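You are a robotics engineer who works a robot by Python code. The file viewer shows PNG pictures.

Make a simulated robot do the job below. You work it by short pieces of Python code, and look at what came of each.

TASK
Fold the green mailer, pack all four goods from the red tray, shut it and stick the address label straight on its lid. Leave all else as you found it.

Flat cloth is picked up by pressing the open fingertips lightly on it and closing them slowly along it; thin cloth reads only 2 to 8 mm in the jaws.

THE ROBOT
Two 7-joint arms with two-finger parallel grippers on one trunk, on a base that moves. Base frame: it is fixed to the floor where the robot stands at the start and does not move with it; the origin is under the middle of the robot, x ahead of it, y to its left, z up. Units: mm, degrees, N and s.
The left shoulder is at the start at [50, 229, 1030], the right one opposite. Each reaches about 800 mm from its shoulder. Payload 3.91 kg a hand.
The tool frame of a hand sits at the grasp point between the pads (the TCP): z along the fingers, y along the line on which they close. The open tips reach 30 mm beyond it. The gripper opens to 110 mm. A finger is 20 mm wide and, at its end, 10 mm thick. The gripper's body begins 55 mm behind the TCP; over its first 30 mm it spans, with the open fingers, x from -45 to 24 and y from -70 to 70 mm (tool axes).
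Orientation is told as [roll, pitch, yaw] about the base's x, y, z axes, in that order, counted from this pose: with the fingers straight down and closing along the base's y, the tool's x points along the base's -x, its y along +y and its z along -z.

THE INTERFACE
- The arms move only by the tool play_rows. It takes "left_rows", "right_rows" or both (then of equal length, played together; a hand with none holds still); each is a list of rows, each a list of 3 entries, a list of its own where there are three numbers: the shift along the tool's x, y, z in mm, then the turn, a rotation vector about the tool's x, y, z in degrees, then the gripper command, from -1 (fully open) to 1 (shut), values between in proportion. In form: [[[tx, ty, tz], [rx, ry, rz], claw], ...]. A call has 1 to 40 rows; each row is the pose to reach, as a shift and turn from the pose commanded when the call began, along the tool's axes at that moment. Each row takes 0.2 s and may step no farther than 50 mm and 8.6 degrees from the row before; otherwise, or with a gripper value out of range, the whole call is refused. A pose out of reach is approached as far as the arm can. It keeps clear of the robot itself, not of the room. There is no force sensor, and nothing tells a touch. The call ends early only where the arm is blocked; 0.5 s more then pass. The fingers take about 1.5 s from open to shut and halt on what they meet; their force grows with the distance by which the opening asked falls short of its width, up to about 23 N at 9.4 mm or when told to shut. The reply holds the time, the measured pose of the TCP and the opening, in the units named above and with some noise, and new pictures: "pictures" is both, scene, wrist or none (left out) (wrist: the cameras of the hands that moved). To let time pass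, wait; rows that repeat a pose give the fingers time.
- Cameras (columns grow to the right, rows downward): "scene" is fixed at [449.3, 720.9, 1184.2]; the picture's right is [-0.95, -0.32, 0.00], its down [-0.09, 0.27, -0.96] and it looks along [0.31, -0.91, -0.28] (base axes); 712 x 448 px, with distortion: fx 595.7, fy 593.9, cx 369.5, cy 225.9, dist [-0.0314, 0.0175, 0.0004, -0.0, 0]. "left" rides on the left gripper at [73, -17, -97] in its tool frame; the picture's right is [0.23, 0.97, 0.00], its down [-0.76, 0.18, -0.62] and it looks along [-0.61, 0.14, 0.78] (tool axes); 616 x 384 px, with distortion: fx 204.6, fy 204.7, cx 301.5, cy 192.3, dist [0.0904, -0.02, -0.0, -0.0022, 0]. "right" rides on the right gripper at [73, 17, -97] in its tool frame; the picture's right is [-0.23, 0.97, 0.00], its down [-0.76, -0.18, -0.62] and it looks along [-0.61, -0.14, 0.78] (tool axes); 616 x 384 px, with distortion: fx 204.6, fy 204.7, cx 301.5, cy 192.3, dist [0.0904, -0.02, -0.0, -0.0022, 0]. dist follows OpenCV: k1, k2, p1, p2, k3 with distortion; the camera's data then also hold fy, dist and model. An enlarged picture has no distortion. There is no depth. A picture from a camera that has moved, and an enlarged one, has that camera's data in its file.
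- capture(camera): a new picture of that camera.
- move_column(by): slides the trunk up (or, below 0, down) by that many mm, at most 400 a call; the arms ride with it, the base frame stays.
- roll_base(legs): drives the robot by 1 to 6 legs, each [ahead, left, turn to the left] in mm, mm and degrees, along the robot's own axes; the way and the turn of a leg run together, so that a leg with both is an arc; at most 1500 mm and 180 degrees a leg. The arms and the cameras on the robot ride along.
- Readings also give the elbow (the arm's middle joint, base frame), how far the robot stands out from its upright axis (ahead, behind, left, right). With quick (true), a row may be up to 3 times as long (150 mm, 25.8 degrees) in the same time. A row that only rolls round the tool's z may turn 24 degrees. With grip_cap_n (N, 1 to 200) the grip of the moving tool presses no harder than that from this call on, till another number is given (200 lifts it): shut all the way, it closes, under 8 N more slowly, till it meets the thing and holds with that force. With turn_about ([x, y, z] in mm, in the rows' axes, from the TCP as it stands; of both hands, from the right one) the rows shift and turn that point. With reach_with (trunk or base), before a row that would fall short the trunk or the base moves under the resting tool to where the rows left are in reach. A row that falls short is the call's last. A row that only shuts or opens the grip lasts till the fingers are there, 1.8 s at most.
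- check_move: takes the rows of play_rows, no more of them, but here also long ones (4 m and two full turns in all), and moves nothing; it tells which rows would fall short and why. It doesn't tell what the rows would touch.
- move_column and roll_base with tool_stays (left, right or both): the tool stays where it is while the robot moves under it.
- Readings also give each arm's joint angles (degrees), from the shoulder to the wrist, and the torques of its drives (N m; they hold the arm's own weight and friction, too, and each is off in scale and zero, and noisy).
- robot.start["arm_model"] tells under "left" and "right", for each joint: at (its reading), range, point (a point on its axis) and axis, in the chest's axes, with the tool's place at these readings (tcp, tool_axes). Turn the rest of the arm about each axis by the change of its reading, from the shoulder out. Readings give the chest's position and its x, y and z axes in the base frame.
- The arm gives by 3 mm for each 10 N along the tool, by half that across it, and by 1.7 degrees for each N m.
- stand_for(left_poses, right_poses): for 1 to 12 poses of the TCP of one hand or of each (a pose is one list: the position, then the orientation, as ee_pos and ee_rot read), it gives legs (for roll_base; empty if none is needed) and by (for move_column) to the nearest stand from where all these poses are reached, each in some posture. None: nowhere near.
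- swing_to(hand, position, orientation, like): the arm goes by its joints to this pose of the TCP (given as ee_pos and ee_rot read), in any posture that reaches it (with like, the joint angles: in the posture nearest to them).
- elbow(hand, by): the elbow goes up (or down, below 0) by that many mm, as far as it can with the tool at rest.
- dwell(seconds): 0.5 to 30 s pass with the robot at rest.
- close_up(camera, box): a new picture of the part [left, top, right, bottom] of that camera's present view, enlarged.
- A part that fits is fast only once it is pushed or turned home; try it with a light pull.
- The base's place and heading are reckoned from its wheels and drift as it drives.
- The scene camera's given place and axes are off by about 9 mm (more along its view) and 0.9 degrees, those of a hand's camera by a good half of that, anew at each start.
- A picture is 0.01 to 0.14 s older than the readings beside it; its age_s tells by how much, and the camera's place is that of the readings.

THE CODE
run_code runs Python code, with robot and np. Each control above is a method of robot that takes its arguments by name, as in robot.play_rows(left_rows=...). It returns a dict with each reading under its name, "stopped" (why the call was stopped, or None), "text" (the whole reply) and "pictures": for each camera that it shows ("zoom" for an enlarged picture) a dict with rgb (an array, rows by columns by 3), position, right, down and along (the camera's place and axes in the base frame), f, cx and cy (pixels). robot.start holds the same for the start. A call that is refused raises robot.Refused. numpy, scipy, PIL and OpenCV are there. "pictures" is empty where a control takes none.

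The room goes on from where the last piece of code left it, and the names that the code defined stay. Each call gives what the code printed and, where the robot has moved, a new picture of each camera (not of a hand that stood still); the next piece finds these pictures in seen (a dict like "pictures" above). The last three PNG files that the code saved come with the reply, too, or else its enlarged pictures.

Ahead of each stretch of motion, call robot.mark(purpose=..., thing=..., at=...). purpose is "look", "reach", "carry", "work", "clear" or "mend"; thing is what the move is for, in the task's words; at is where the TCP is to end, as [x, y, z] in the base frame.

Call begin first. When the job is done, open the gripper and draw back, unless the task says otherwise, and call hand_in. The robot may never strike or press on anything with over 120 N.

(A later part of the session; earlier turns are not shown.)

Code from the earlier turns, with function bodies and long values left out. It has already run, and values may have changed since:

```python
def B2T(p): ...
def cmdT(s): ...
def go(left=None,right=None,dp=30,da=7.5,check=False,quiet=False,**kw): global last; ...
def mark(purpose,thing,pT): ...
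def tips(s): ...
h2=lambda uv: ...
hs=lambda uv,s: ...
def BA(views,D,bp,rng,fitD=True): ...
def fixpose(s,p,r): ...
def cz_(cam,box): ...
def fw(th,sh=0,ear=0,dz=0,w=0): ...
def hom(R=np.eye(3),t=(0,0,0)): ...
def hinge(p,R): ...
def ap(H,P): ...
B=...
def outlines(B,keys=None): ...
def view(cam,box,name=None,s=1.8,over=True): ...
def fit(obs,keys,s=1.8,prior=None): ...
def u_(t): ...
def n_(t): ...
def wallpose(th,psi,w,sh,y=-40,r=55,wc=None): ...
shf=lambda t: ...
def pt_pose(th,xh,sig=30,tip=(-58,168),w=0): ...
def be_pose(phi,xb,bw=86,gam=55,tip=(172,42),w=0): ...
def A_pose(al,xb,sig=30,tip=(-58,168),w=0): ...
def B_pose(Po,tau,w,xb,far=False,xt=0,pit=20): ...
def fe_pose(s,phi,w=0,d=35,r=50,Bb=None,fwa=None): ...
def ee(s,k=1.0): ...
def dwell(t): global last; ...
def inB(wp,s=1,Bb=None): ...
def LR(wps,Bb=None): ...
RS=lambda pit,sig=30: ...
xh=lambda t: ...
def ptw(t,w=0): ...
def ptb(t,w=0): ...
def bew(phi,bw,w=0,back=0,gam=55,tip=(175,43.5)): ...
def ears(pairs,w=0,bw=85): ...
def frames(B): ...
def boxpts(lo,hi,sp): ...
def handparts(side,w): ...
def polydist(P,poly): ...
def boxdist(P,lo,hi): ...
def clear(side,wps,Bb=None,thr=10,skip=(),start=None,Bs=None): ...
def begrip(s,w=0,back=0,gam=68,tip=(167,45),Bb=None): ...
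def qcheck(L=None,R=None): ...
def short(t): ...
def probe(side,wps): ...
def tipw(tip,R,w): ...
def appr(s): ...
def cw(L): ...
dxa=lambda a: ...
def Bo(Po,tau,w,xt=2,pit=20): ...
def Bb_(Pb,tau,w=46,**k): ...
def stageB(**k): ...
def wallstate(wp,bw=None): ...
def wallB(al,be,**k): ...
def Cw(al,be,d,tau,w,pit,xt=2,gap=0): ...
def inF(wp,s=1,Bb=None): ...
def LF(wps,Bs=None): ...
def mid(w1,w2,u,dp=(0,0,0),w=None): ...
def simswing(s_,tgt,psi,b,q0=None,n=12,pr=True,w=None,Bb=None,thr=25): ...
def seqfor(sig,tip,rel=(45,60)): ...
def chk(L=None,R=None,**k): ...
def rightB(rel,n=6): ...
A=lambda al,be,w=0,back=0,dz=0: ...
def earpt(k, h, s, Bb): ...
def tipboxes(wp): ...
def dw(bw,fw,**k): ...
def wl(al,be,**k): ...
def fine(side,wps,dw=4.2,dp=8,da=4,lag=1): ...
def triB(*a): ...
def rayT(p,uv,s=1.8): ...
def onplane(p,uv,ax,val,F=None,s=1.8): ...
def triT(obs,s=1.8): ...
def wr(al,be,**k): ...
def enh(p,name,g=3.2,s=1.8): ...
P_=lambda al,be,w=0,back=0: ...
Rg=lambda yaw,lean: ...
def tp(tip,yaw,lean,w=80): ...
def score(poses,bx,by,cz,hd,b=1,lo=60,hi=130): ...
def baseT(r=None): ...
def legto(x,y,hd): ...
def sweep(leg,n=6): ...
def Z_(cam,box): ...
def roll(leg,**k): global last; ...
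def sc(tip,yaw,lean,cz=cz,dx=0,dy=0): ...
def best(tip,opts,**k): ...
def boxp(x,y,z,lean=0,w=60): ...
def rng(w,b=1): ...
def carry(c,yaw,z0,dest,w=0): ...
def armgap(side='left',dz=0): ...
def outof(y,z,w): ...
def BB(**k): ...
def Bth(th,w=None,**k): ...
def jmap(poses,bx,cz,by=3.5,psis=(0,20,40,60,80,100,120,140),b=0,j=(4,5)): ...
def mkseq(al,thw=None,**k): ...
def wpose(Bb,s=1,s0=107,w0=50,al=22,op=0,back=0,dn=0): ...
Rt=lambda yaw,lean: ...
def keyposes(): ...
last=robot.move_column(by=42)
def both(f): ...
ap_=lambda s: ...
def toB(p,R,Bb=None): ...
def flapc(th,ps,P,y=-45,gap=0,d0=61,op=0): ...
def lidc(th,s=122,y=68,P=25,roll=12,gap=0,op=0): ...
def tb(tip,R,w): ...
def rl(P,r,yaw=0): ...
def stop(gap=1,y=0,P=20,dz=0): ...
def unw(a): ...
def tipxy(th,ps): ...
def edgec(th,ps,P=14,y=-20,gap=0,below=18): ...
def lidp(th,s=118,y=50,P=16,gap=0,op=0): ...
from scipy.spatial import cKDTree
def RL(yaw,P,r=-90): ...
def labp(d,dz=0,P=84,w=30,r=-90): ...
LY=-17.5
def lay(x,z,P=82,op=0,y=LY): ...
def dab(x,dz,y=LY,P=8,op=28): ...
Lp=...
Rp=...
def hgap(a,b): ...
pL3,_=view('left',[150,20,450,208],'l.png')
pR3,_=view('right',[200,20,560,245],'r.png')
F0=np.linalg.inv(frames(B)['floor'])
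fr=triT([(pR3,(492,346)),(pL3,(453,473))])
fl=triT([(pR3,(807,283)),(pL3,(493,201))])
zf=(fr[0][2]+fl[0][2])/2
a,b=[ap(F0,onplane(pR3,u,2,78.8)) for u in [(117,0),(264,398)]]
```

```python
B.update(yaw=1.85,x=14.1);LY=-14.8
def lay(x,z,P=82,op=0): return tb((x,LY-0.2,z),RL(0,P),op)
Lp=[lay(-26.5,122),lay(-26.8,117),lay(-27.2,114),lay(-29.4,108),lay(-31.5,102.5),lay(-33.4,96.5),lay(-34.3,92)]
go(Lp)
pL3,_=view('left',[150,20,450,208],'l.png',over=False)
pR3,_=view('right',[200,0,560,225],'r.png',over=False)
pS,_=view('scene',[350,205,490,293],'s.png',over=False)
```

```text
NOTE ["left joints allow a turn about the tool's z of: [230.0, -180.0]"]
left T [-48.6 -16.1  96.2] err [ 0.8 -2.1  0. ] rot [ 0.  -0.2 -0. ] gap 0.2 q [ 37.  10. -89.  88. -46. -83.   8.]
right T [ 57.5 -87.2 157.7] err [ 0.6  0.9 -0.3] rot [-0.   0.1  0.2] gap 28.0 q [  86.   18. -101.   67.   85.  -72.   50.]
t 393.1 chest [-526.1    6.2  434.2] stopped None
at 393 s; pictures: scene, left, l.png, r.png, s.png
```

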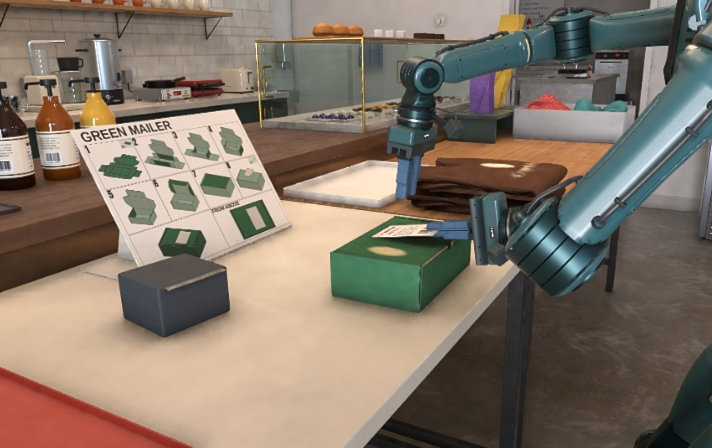

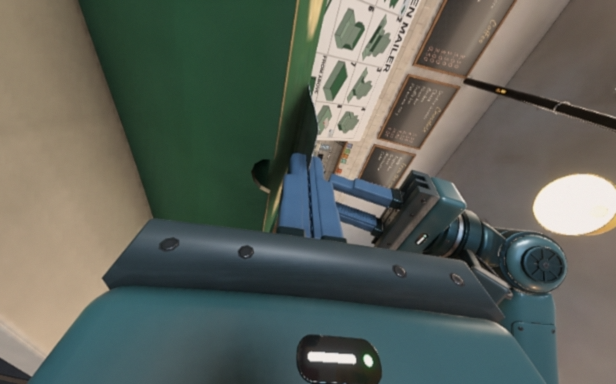

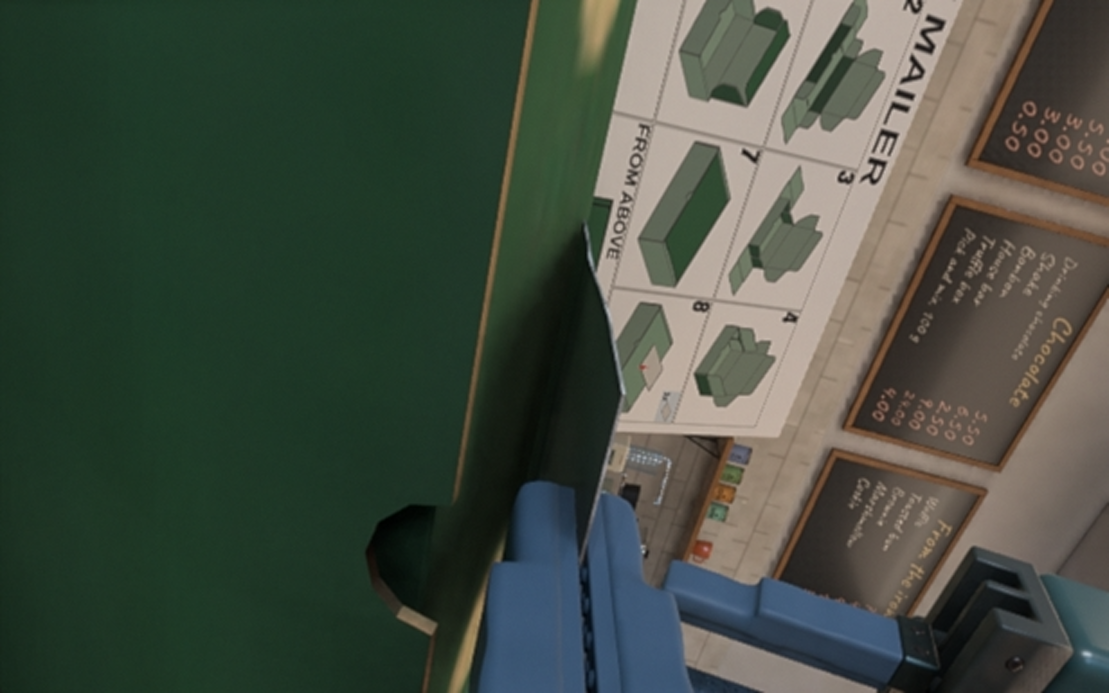

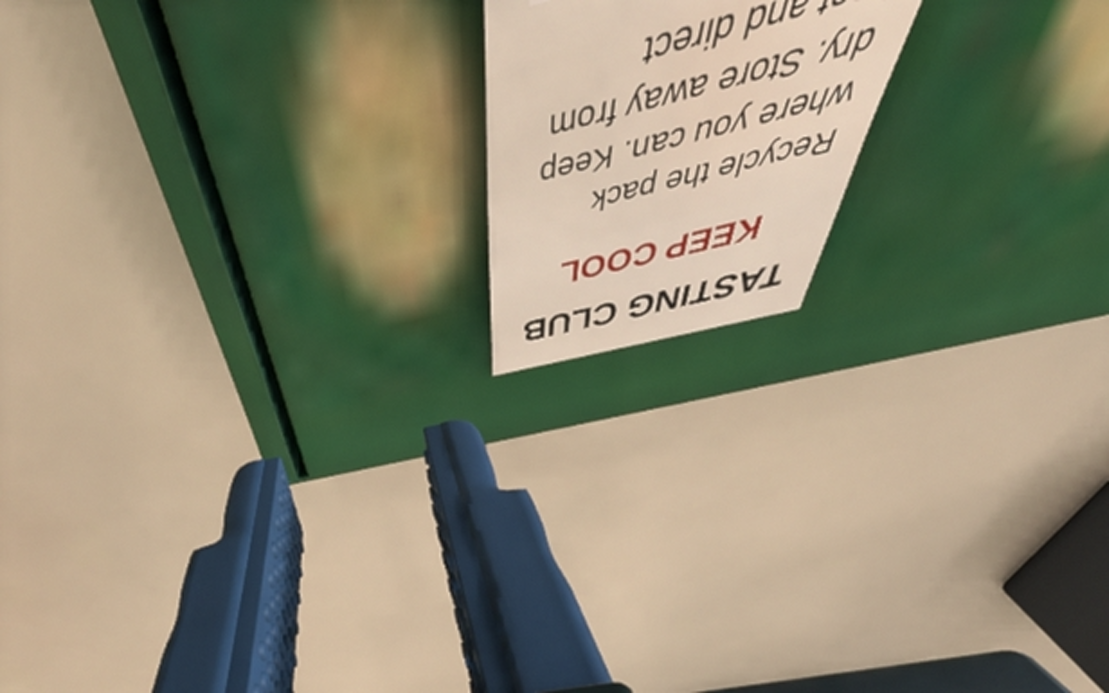

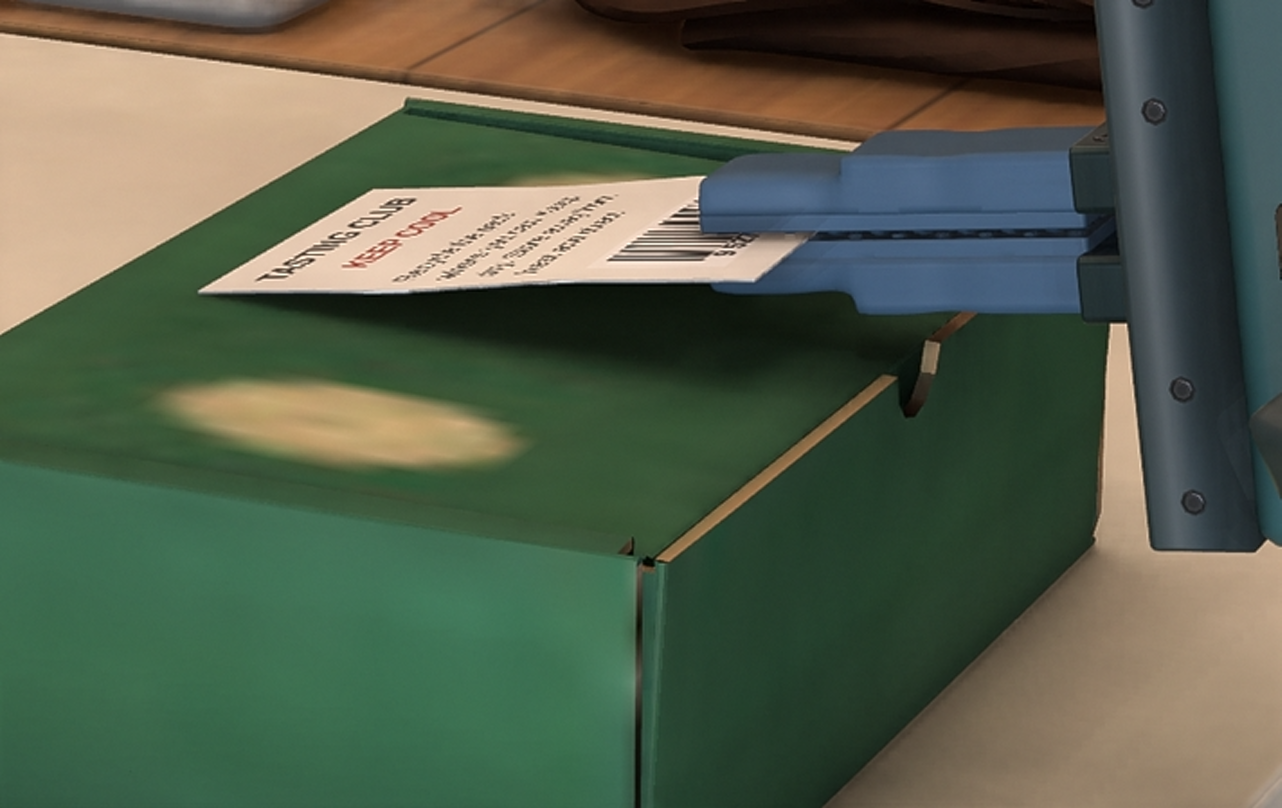

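```python
F0=np.linalg.inv(frames(B)['floor'])
a,b=[ap(F0,onplane(pR3,u,2,77.6)) for u in [(493,376),(801,308)]];print('label edge',a,b,np.degrees(np.arctan2(a[0]-b[0],b[1]-a[1])))
LYm=(a[1]+b[1])/2
Rp=[dab(39,40,y=-55),dab(39,20,y=LYm-4),dab(39,7,y=LYm),dab(39,2,y=LYm),dab(39,-2.3,y=LYm)+(2,)]
clear('right',Rp[:3],thr=8)
mark('work','address label, pressed onto the lid',Rp[-1][0])
go(None,Rp,dp=20)
print(last['right_joint torques'])
pL3,_=view('left',[150,20,450,208],'l.png',over=False)
pR3,_=view('right',[150,0,510,225],'r.png',over=False)
pS,_=view('scene',[350,205,490,293],'s.png',over=False)
```

```text
label edge [ 56.6 -54.7  77.6] [56.3 21.5 77.6] 0.23503903693623132
right clear: {('f+', 'lid'): (6.3, 3.0), ('f-', 'lid'): (6.3, 3.0)}
NOTE ["right joints allow a turn about the tool's z of: [120.0, -220.0]"]
left T [-48.5 -16.   96.3] err [ 0.9 -2.   0.1] rot [ 0.  -0.1 -0. ] gap 0.2 q [ 37.  10. -89.  88. -46. -82.   8.]
right T [ 57.6 -10.6 108.8] err [0.9 1.6 3.1] rot [ 0.1 -0.2 -0.2] gap 28.0 q [  80.    4. -100.   52.   82.  -70.   50.]
t 394.8 chest [-526.5    6.2  434.3] stopped None
[17.58, -1.12, 3.35, -0.83, -0.23, 0.35, 0.1]
at 395 s; pictures: scene, right, l.png, r.png, s.png
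```

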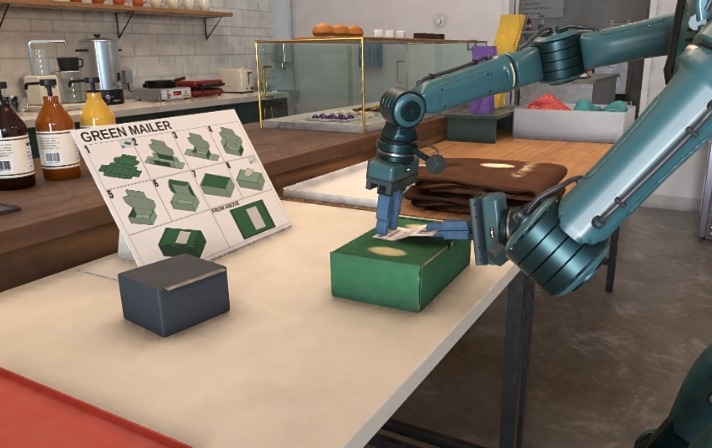

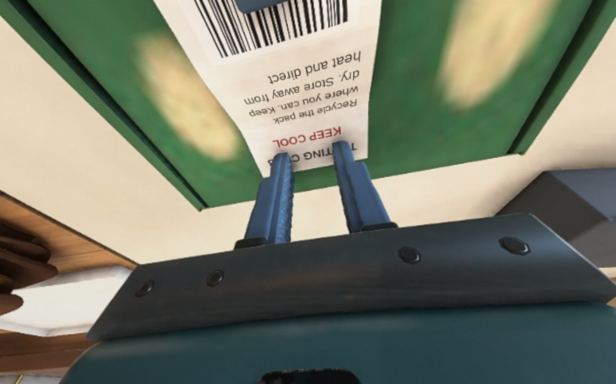

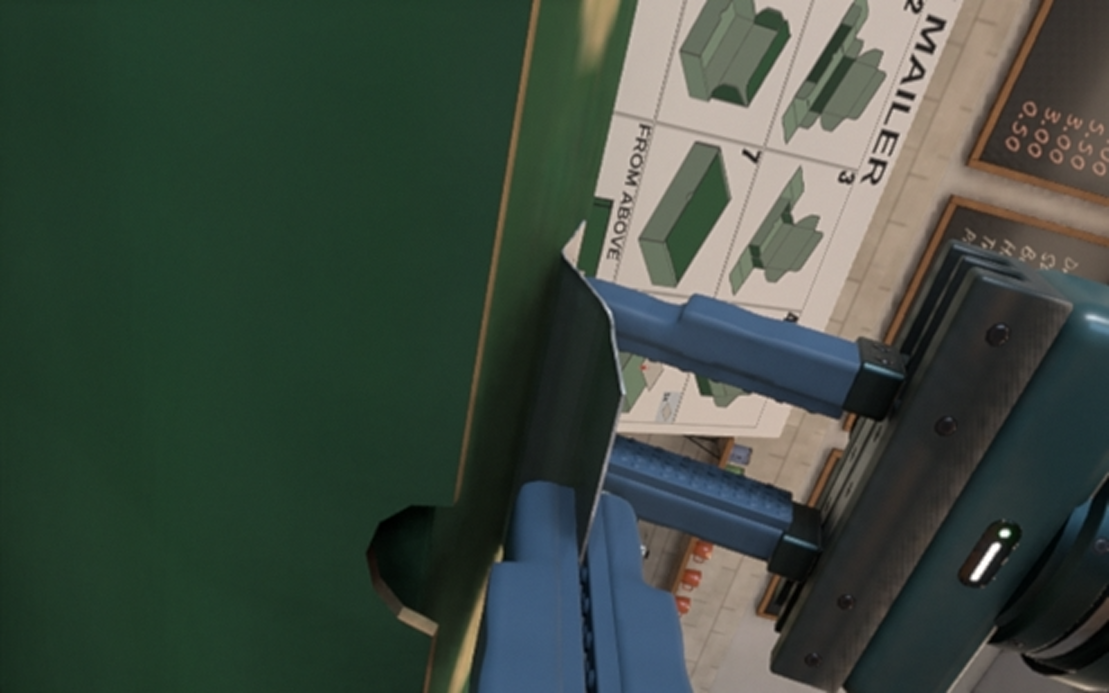

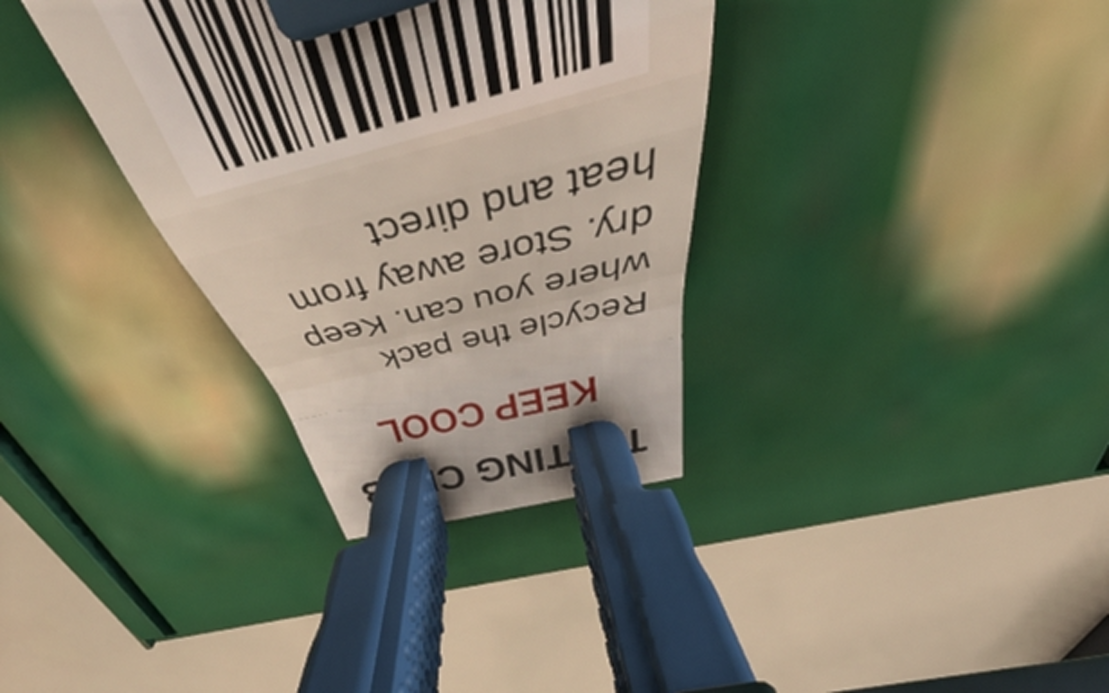

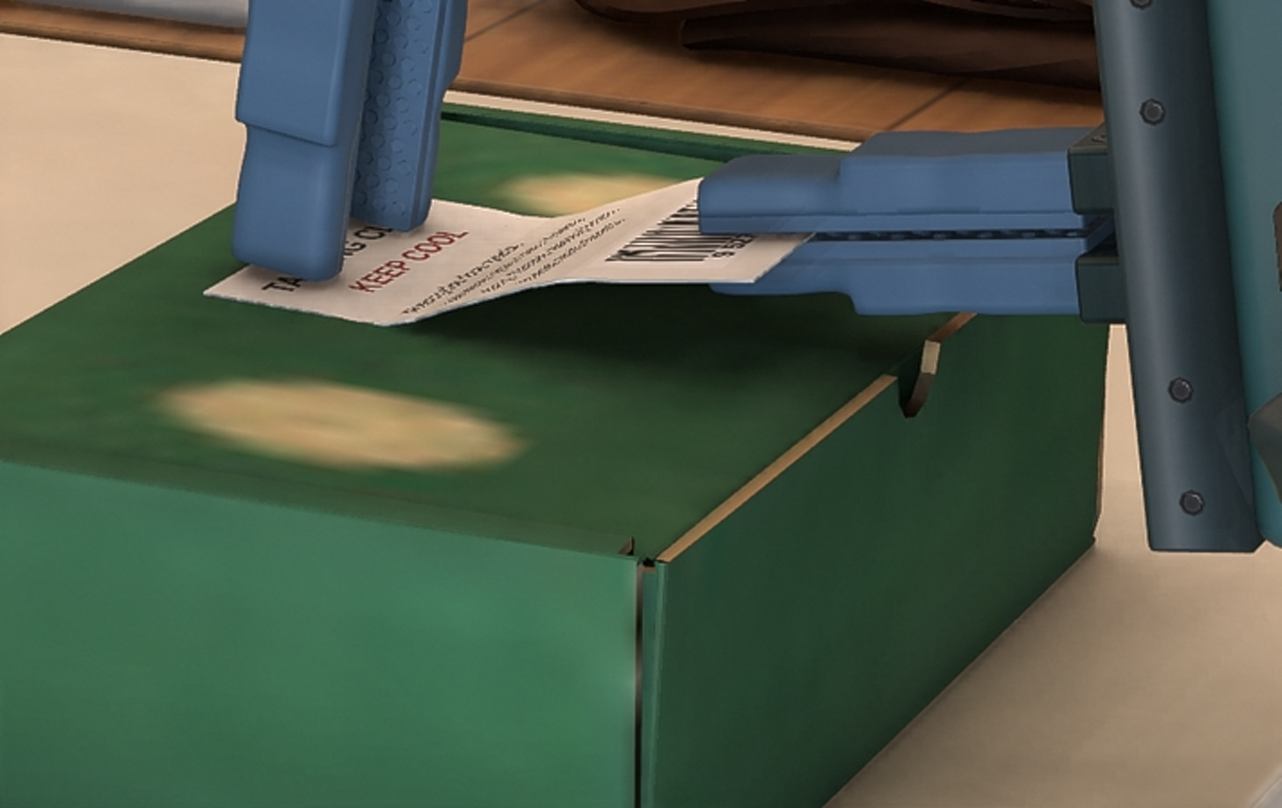

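```python
mark('clear','address label',lay(-75,100,op=10)[0])
go([lay(-34.3,94.5,op=8)],quiet=True)
go([lay(-44,95.5,op=8),lay(-58,96.5,op=8),lay(-75,100,op=8)],dp=14)
pL3,_=view('left',[150,20,450,208],'l.png',over=False)
pR3,_=view('right',[100,0,520,262],'r.png',over=False)
pS,_=view('scene',[350,205,490,293],'s.png',over=False)
```

```text
NOTE ["left joints allow a turn about the tool's z of: [230.0, -180.0]"]
NOTE ["left joints allow a turn about the tool's z of: [230.0, -180.0]"]
left T [-87.9 -13.8 104.8] err [2.2 1.6 0.6] rot [ 0.  -0.2  0.1] gap 8.3 q [ 34.  11. -91.  94. -48. -88.   6.]
right T [ 57.6 -10.6 108.7] err [0.9 1.6 3. ] rot [ 0.1 -0.2 -0.2] gap 28.0 q [  80.    3. -100.   52.   82.  -70.   50.]
t 397.0 chest [-526.8    5.7  433.4] stopped None
at 397 s; pictures: scene, left, l.png, r.png, s.png
```

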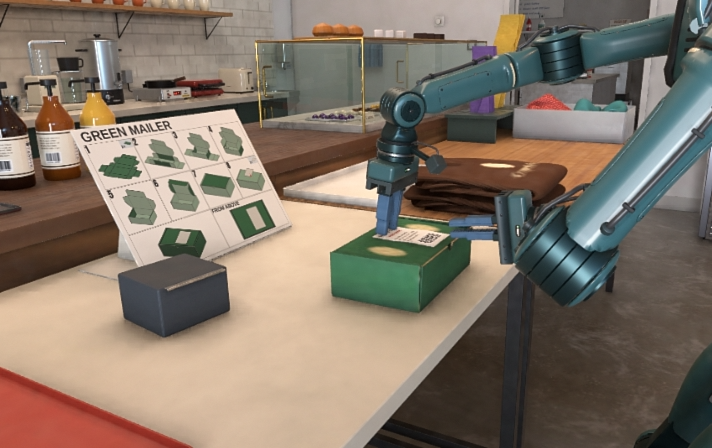

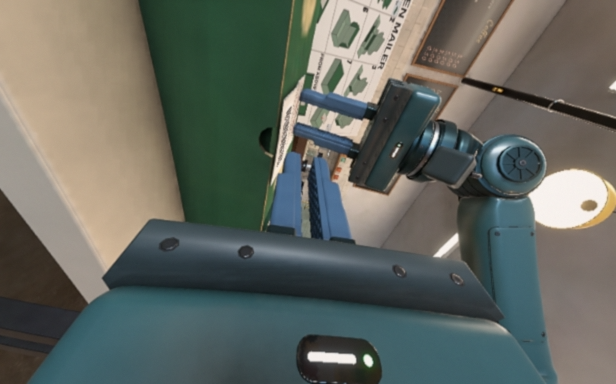

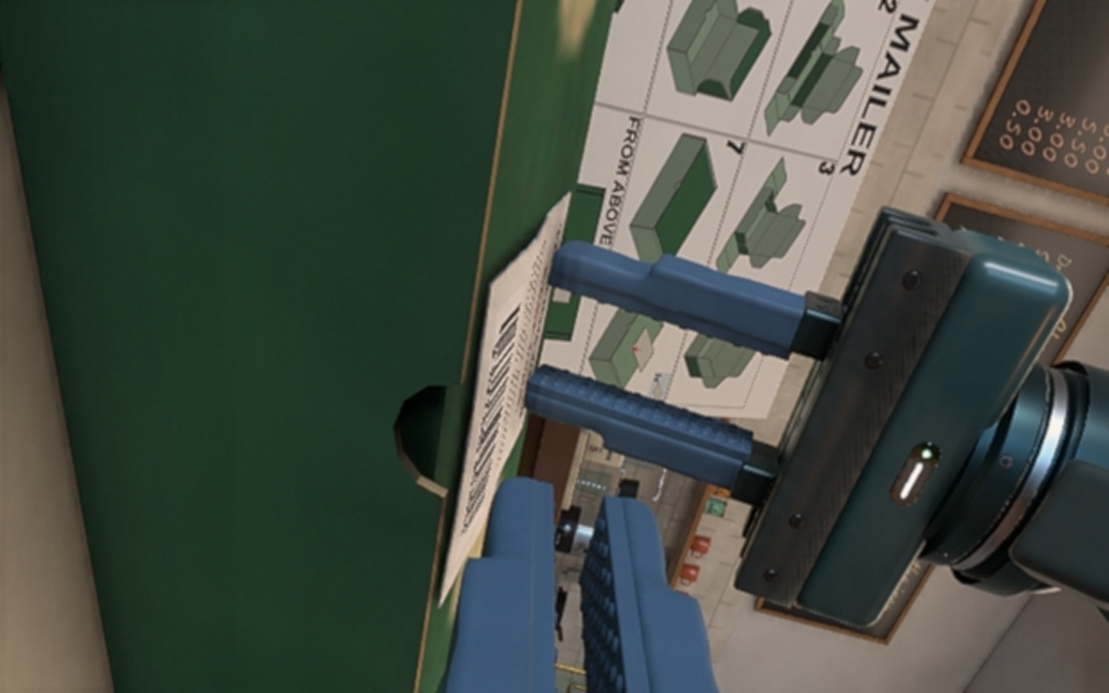

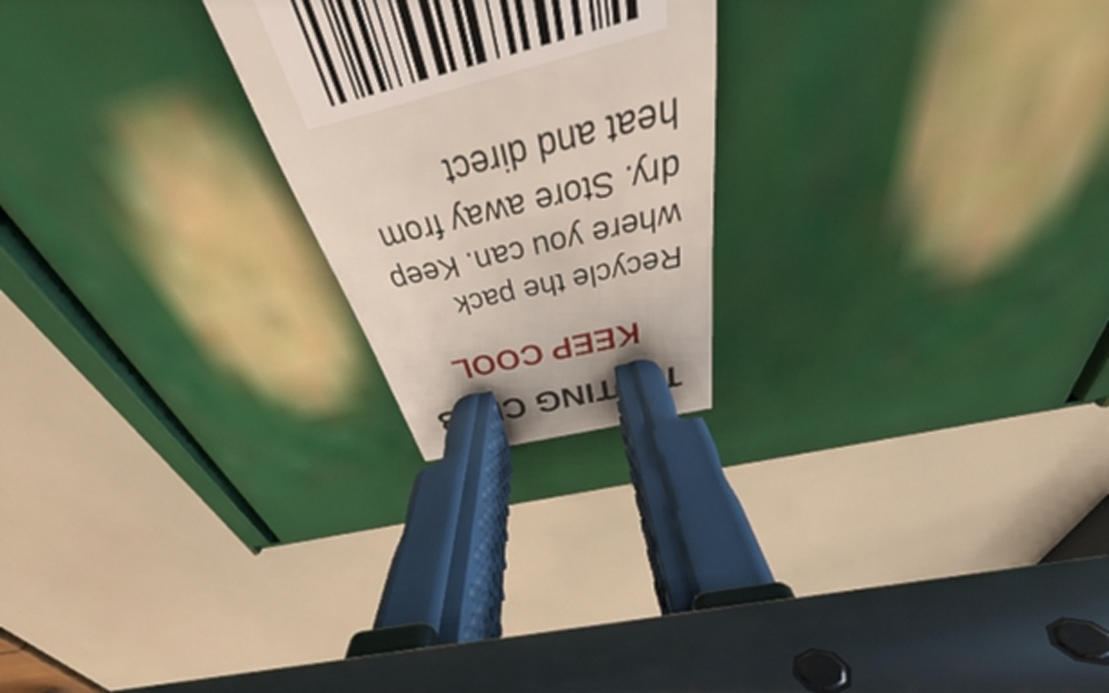

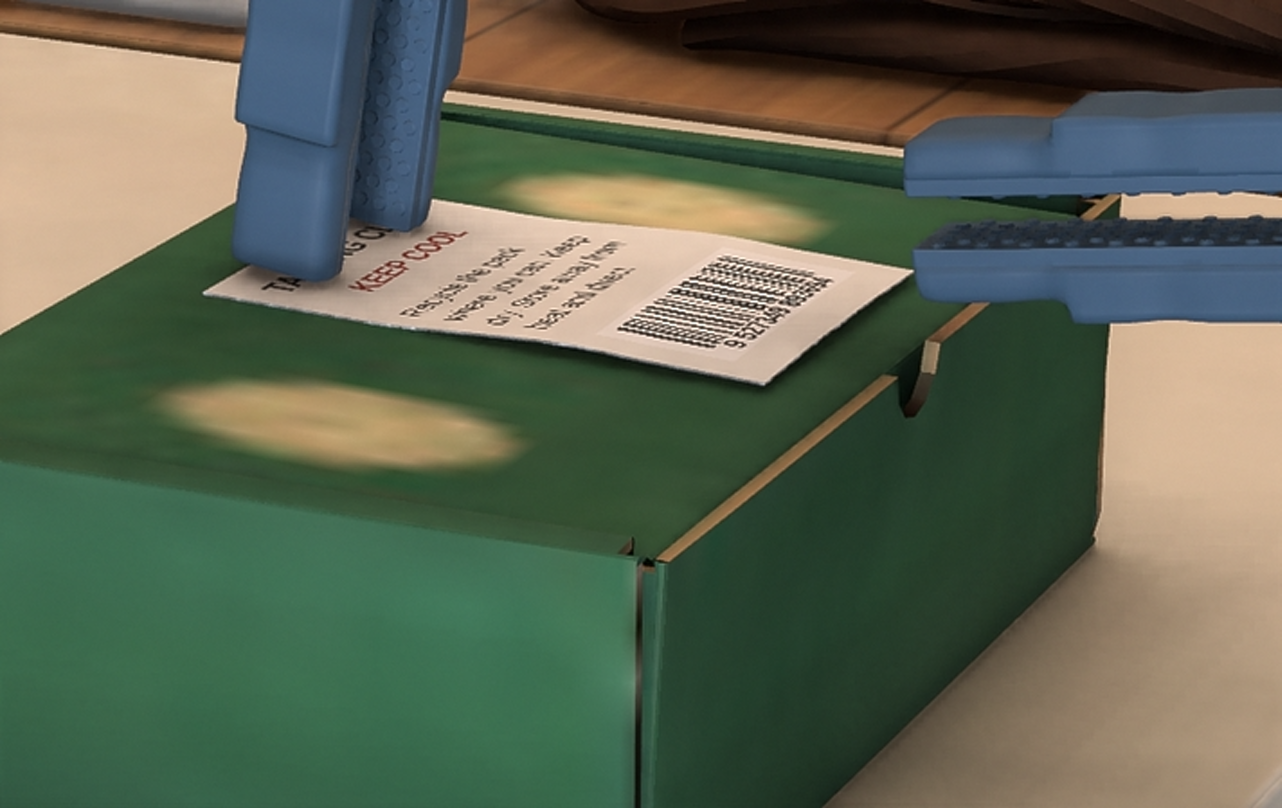

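```python
Rp=[dab(37,6,y=LYm),dab(18,10,y=LYm),dab(-2,6,y=LYm),dab(-3,1,y=LYm),dab(-3,-3,y=LYm)+(2,)]
Lp=[tipw((-75,5,108),RL(0,81),30),tipw((-88,45,120),RL(-3,78),50),tipw((-97,90,134),RL(-7,75),70),tipw((-103,130,146),RL(-11,72),70),tipw((-106,170,156),RL(-15,69),70)]
t=qcheck(Lp,Rp);print(t,[hgap(a,b) for a,b in zip(Lp,Rp)]);clear('left',Lp,thr=20)
assert 'every row' in t
mark('work','address label, middle pressed down',Rp[-1][0])
go(Lp,Rp,dp=42)
pS,_=view('scene',[350,205,490,293],'s.png',over=False)
pR3,_=view('right',[100,0,520,262],'r.png',over=False)
print(last['right_joint torques'])
```

```text
every row is in reach [np.float64(58.0), np.float64(42.0), np.float64(60.0), np.float64(95.0), np.float64(125.0)]
left clear: {('f-', 'fw'): (1.7, 0.14), ('f-', 'lid'): (8.5, 0.14), ('f-', 'flap'): (7.1, 0.14)}
NOTE ["left joints allow a turn about the tool's z of: [200.0, -280.0]", "right joints allow a turn about the tool's z of: [110.0, -230.0]"]
left T [-133.8  175.9  169. ] err [-0.8 -1.4  2.2] rot [-0.1  0.2  0. ] gap 69.7 q [ 43.  64. -91. 137. -30. -62.   3.]
right T [ 15.8 -13.4 108. ] err [1.  0.2 3. ] rot [ 0.1 -0.2 -0.1] gap 28.0 q [  82.    9. -104.   68.   80.  -69.   61.]
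t 399.4 chest [-526.4    6.5  431.2] stopped None
[17.15, -1.04, 3.71, -0.18, -0.03, 0.15, 0.17]
at 399 s; pictures: scene, right, left, s.png, r.png
```

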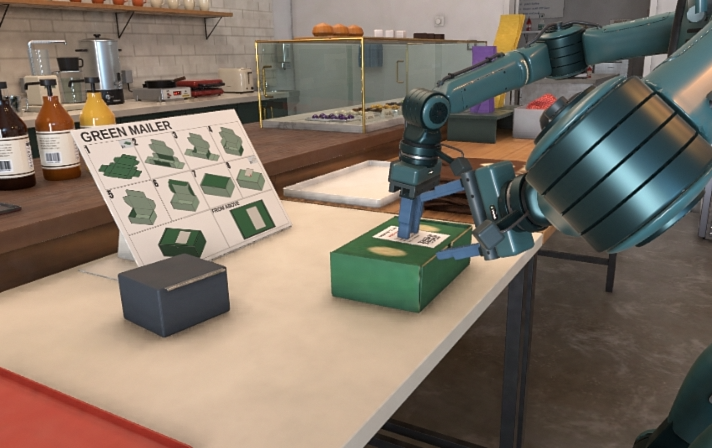

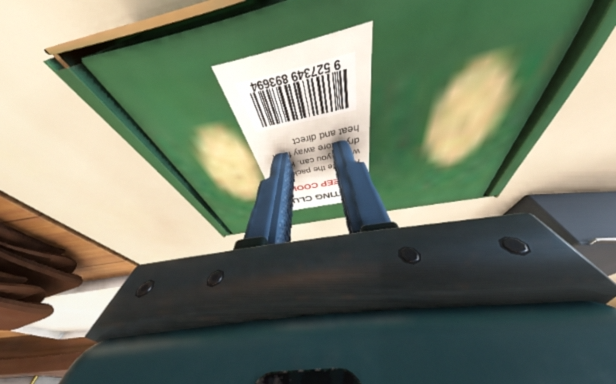

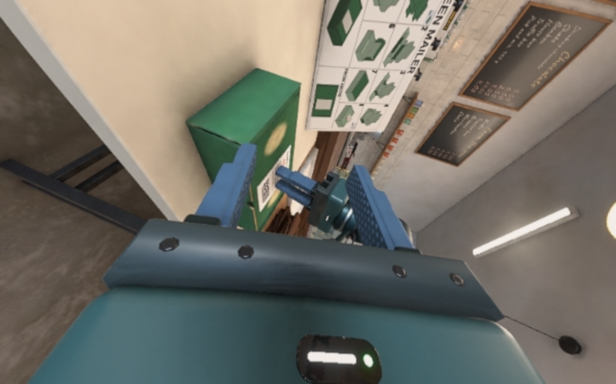

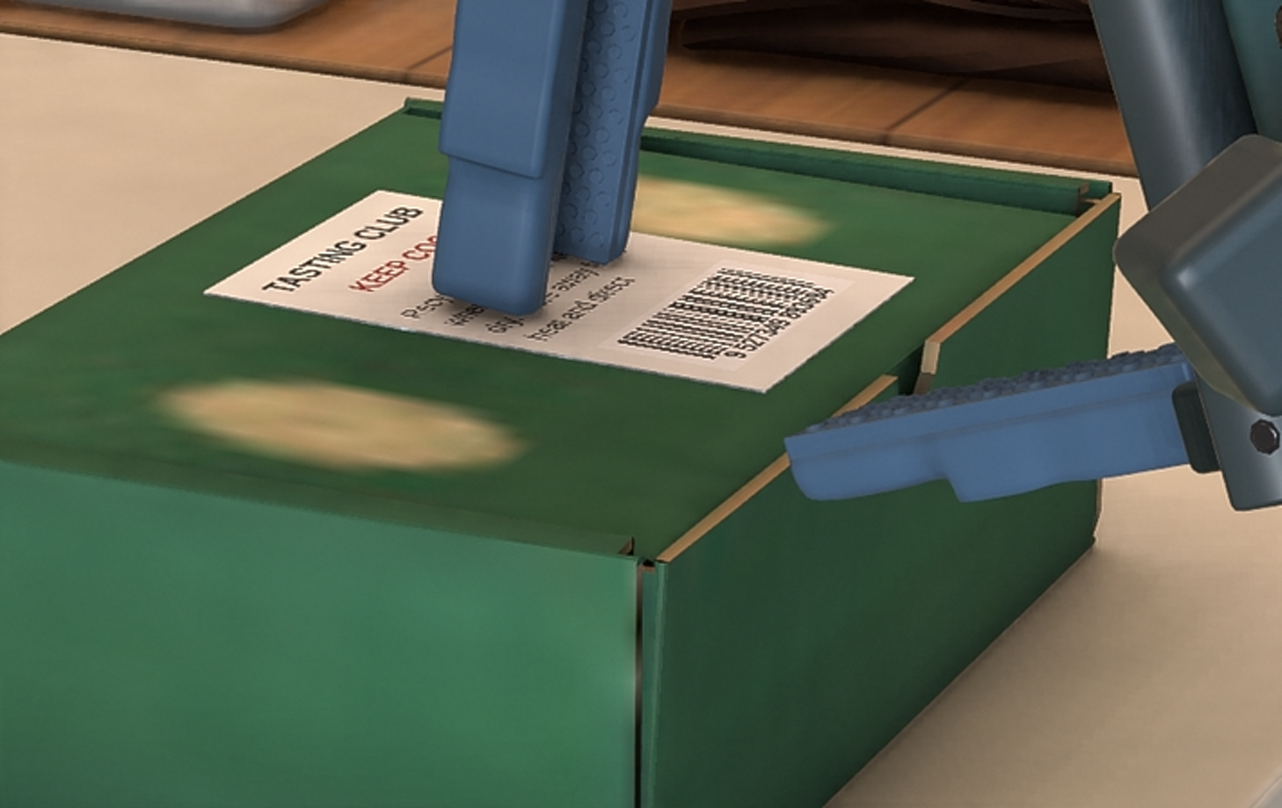

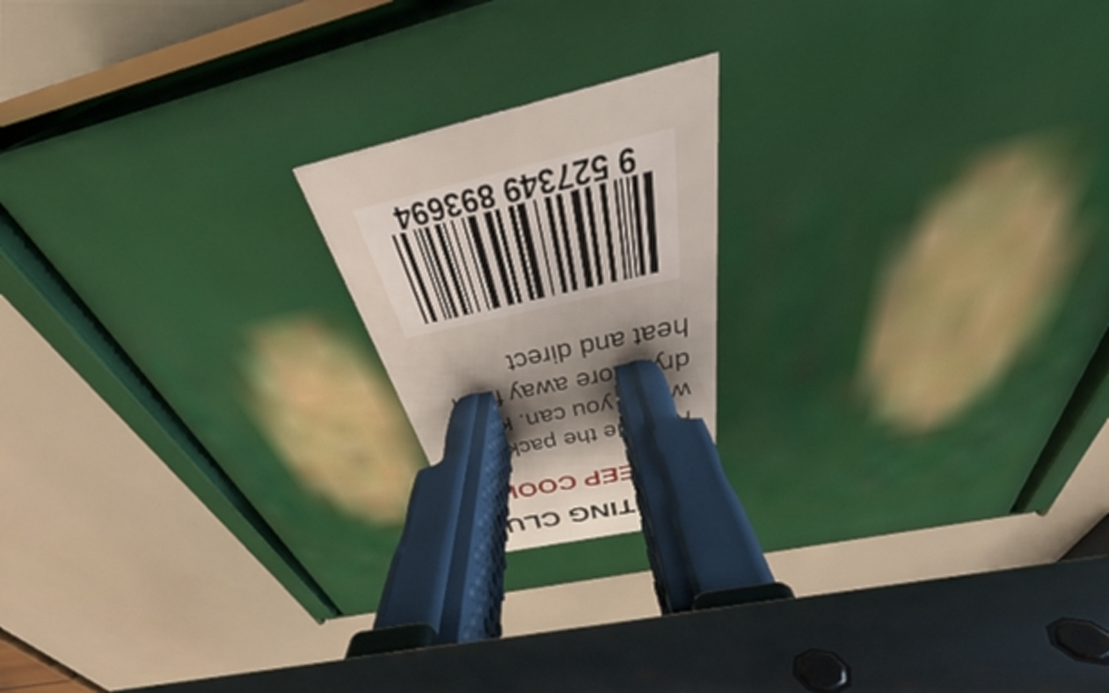

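```python
Rp=[dab(-5,6,y=LYm),dab(-22,9,y=LYm),dab(-40,5,y=LYm),dab(-41,0.5,y=LYm),dab(-41,-4,y=LYm)+(3,)]
mark('work','address label, near end pressed down',Rp[-1][0])
go(None,Rp,dp=22)
pS,_=view('scene',[350,205,490,293],'s.png',over=False)
pR3,_=view('right',[100,0,520,262],'r.png',over=False)
print(last['right_joint torques'])
```

```text
NOTE ["right joints allow a turn about the tool's z of: [150.0, -240.0]"]
left T [-133.9  175.7  169.3] err [-0.9 -1.6  2.5] rot [-0.1  0.2  0. ] gap 69.7 q [ 43.  64. -91. 137. -30. -62.   3.]
right T [-24.6 -15.9 107.4] err [-1.4 -1.1  3.4] rot [ 0.1 -0.1 -0.2] gap 28.1 q [  82.   13. -104.   80.   77.  -70.   69.]
t 401.1 chest [-526.6    6.5  431.2] stopped None
[17.28, -1.06, 4.88, -0.34, -0.25, 0.32, 0.11]
at 401 s; pictures: scene, right, s.png, r.png
```

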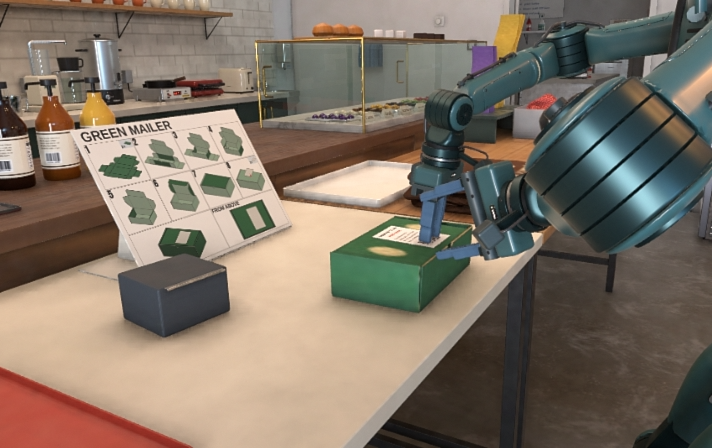

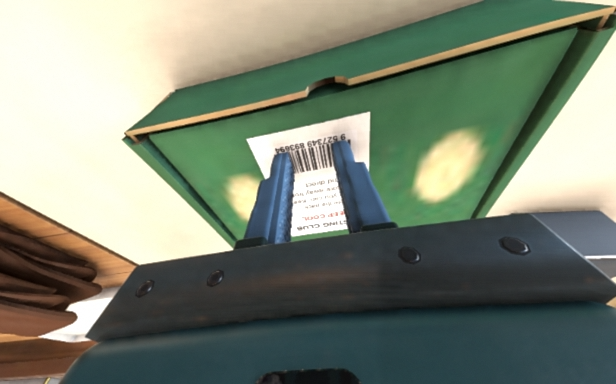

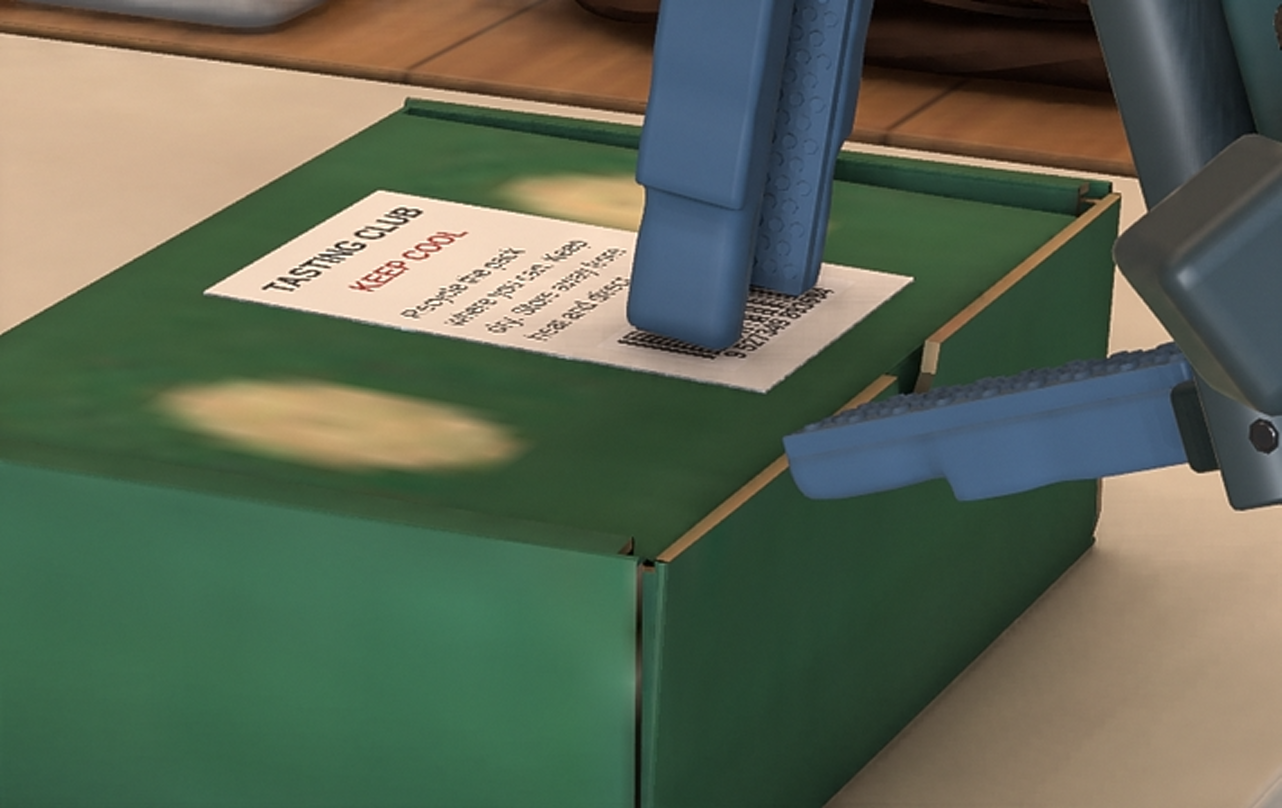

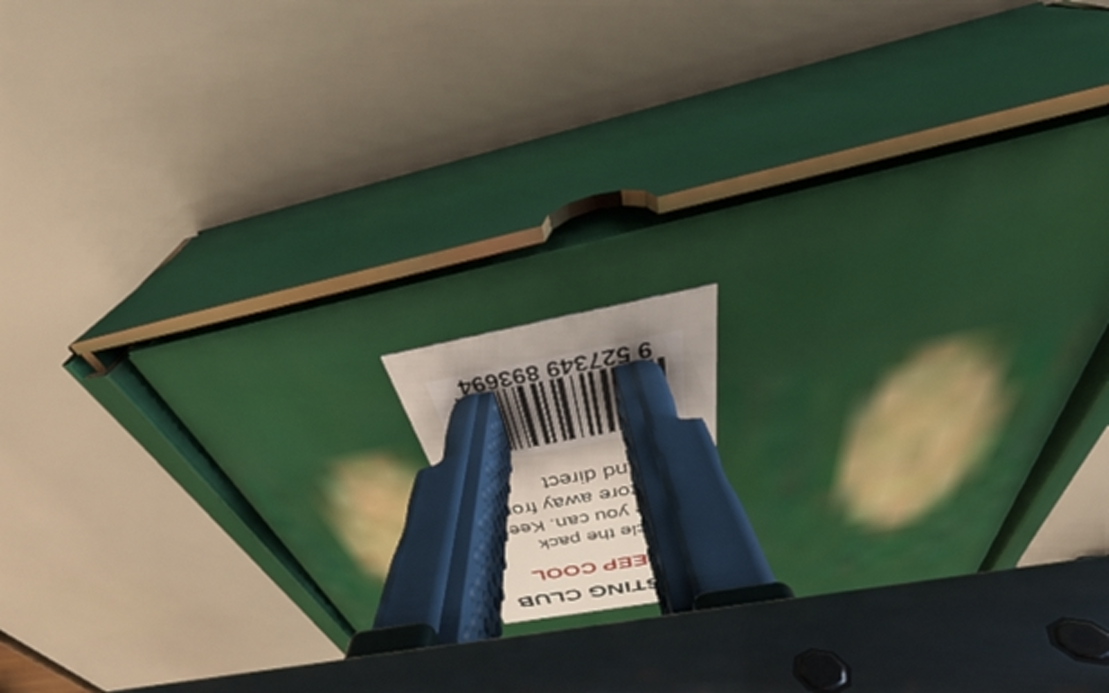

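```python
Rp=[dab(-41,14,y=LYm),tb((-50,-30,140),Rt(0,14),110),tb((-75,-55,190),Rt(0,24),110)]
pl,Rl=cmdT('left')
Lp=[(pl+[0,4,6],Rl,70),(pl+[2,18,24],Rl,110),(pl+[4,34,44],Rl,110)]
t=qcheck(Lp,Rp);print(t,[hgap(a,b) for a,b in zip(Lp,Rp)]);clear('left',Lp,thr=30);clear('right',Rp,thr=10)
assert 'every row' in t
mark('clear','finished mailer',Rp[-1][0])
go(Lp,Rp,dp=22)
pS,_=view('scene',[315,190,505,325],'s.png',over=False)
pR3,_=view('right',[180,0,520,212],'r.png',over=False)
pL3,_=view('left',[130,40,400,209],'l.png',over=False)
```

```text
every row is in reach [np.float64(113.0), np.float64(133.0), np.float64(172.0)]
left clear: {}
right clear: {('f+', 'lid'): (0.5, 0.25), ('f-', 'lid'): (0.5, 0.25)}
NOTE ["left joints allow a turn about the tool's z of: [190.0, -280.0]", "right joints allow a turn about the tool's z of: [120.0, -270.0]"]
left T [-129.1  210.1  211.5] err [-0.  -1.2  0.7] rot [-0.1  0.2  0. ] gap 109.8 q [ 48.  74. -88. 143. -22. -56.   2.]
right T [-71.6 -55.8 216.5] err [-0.4 -1.  -0.9] rot [-0.1 -0.3  0. ] gap 110.0 q [  96.   27. -104.  114.   65.  -76.   89.]
t 402.9 chest [-525.4    5.5  431.1] stopped None
at 403 s; pictures: scene, right, left, s.png, r.png, l.png
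```

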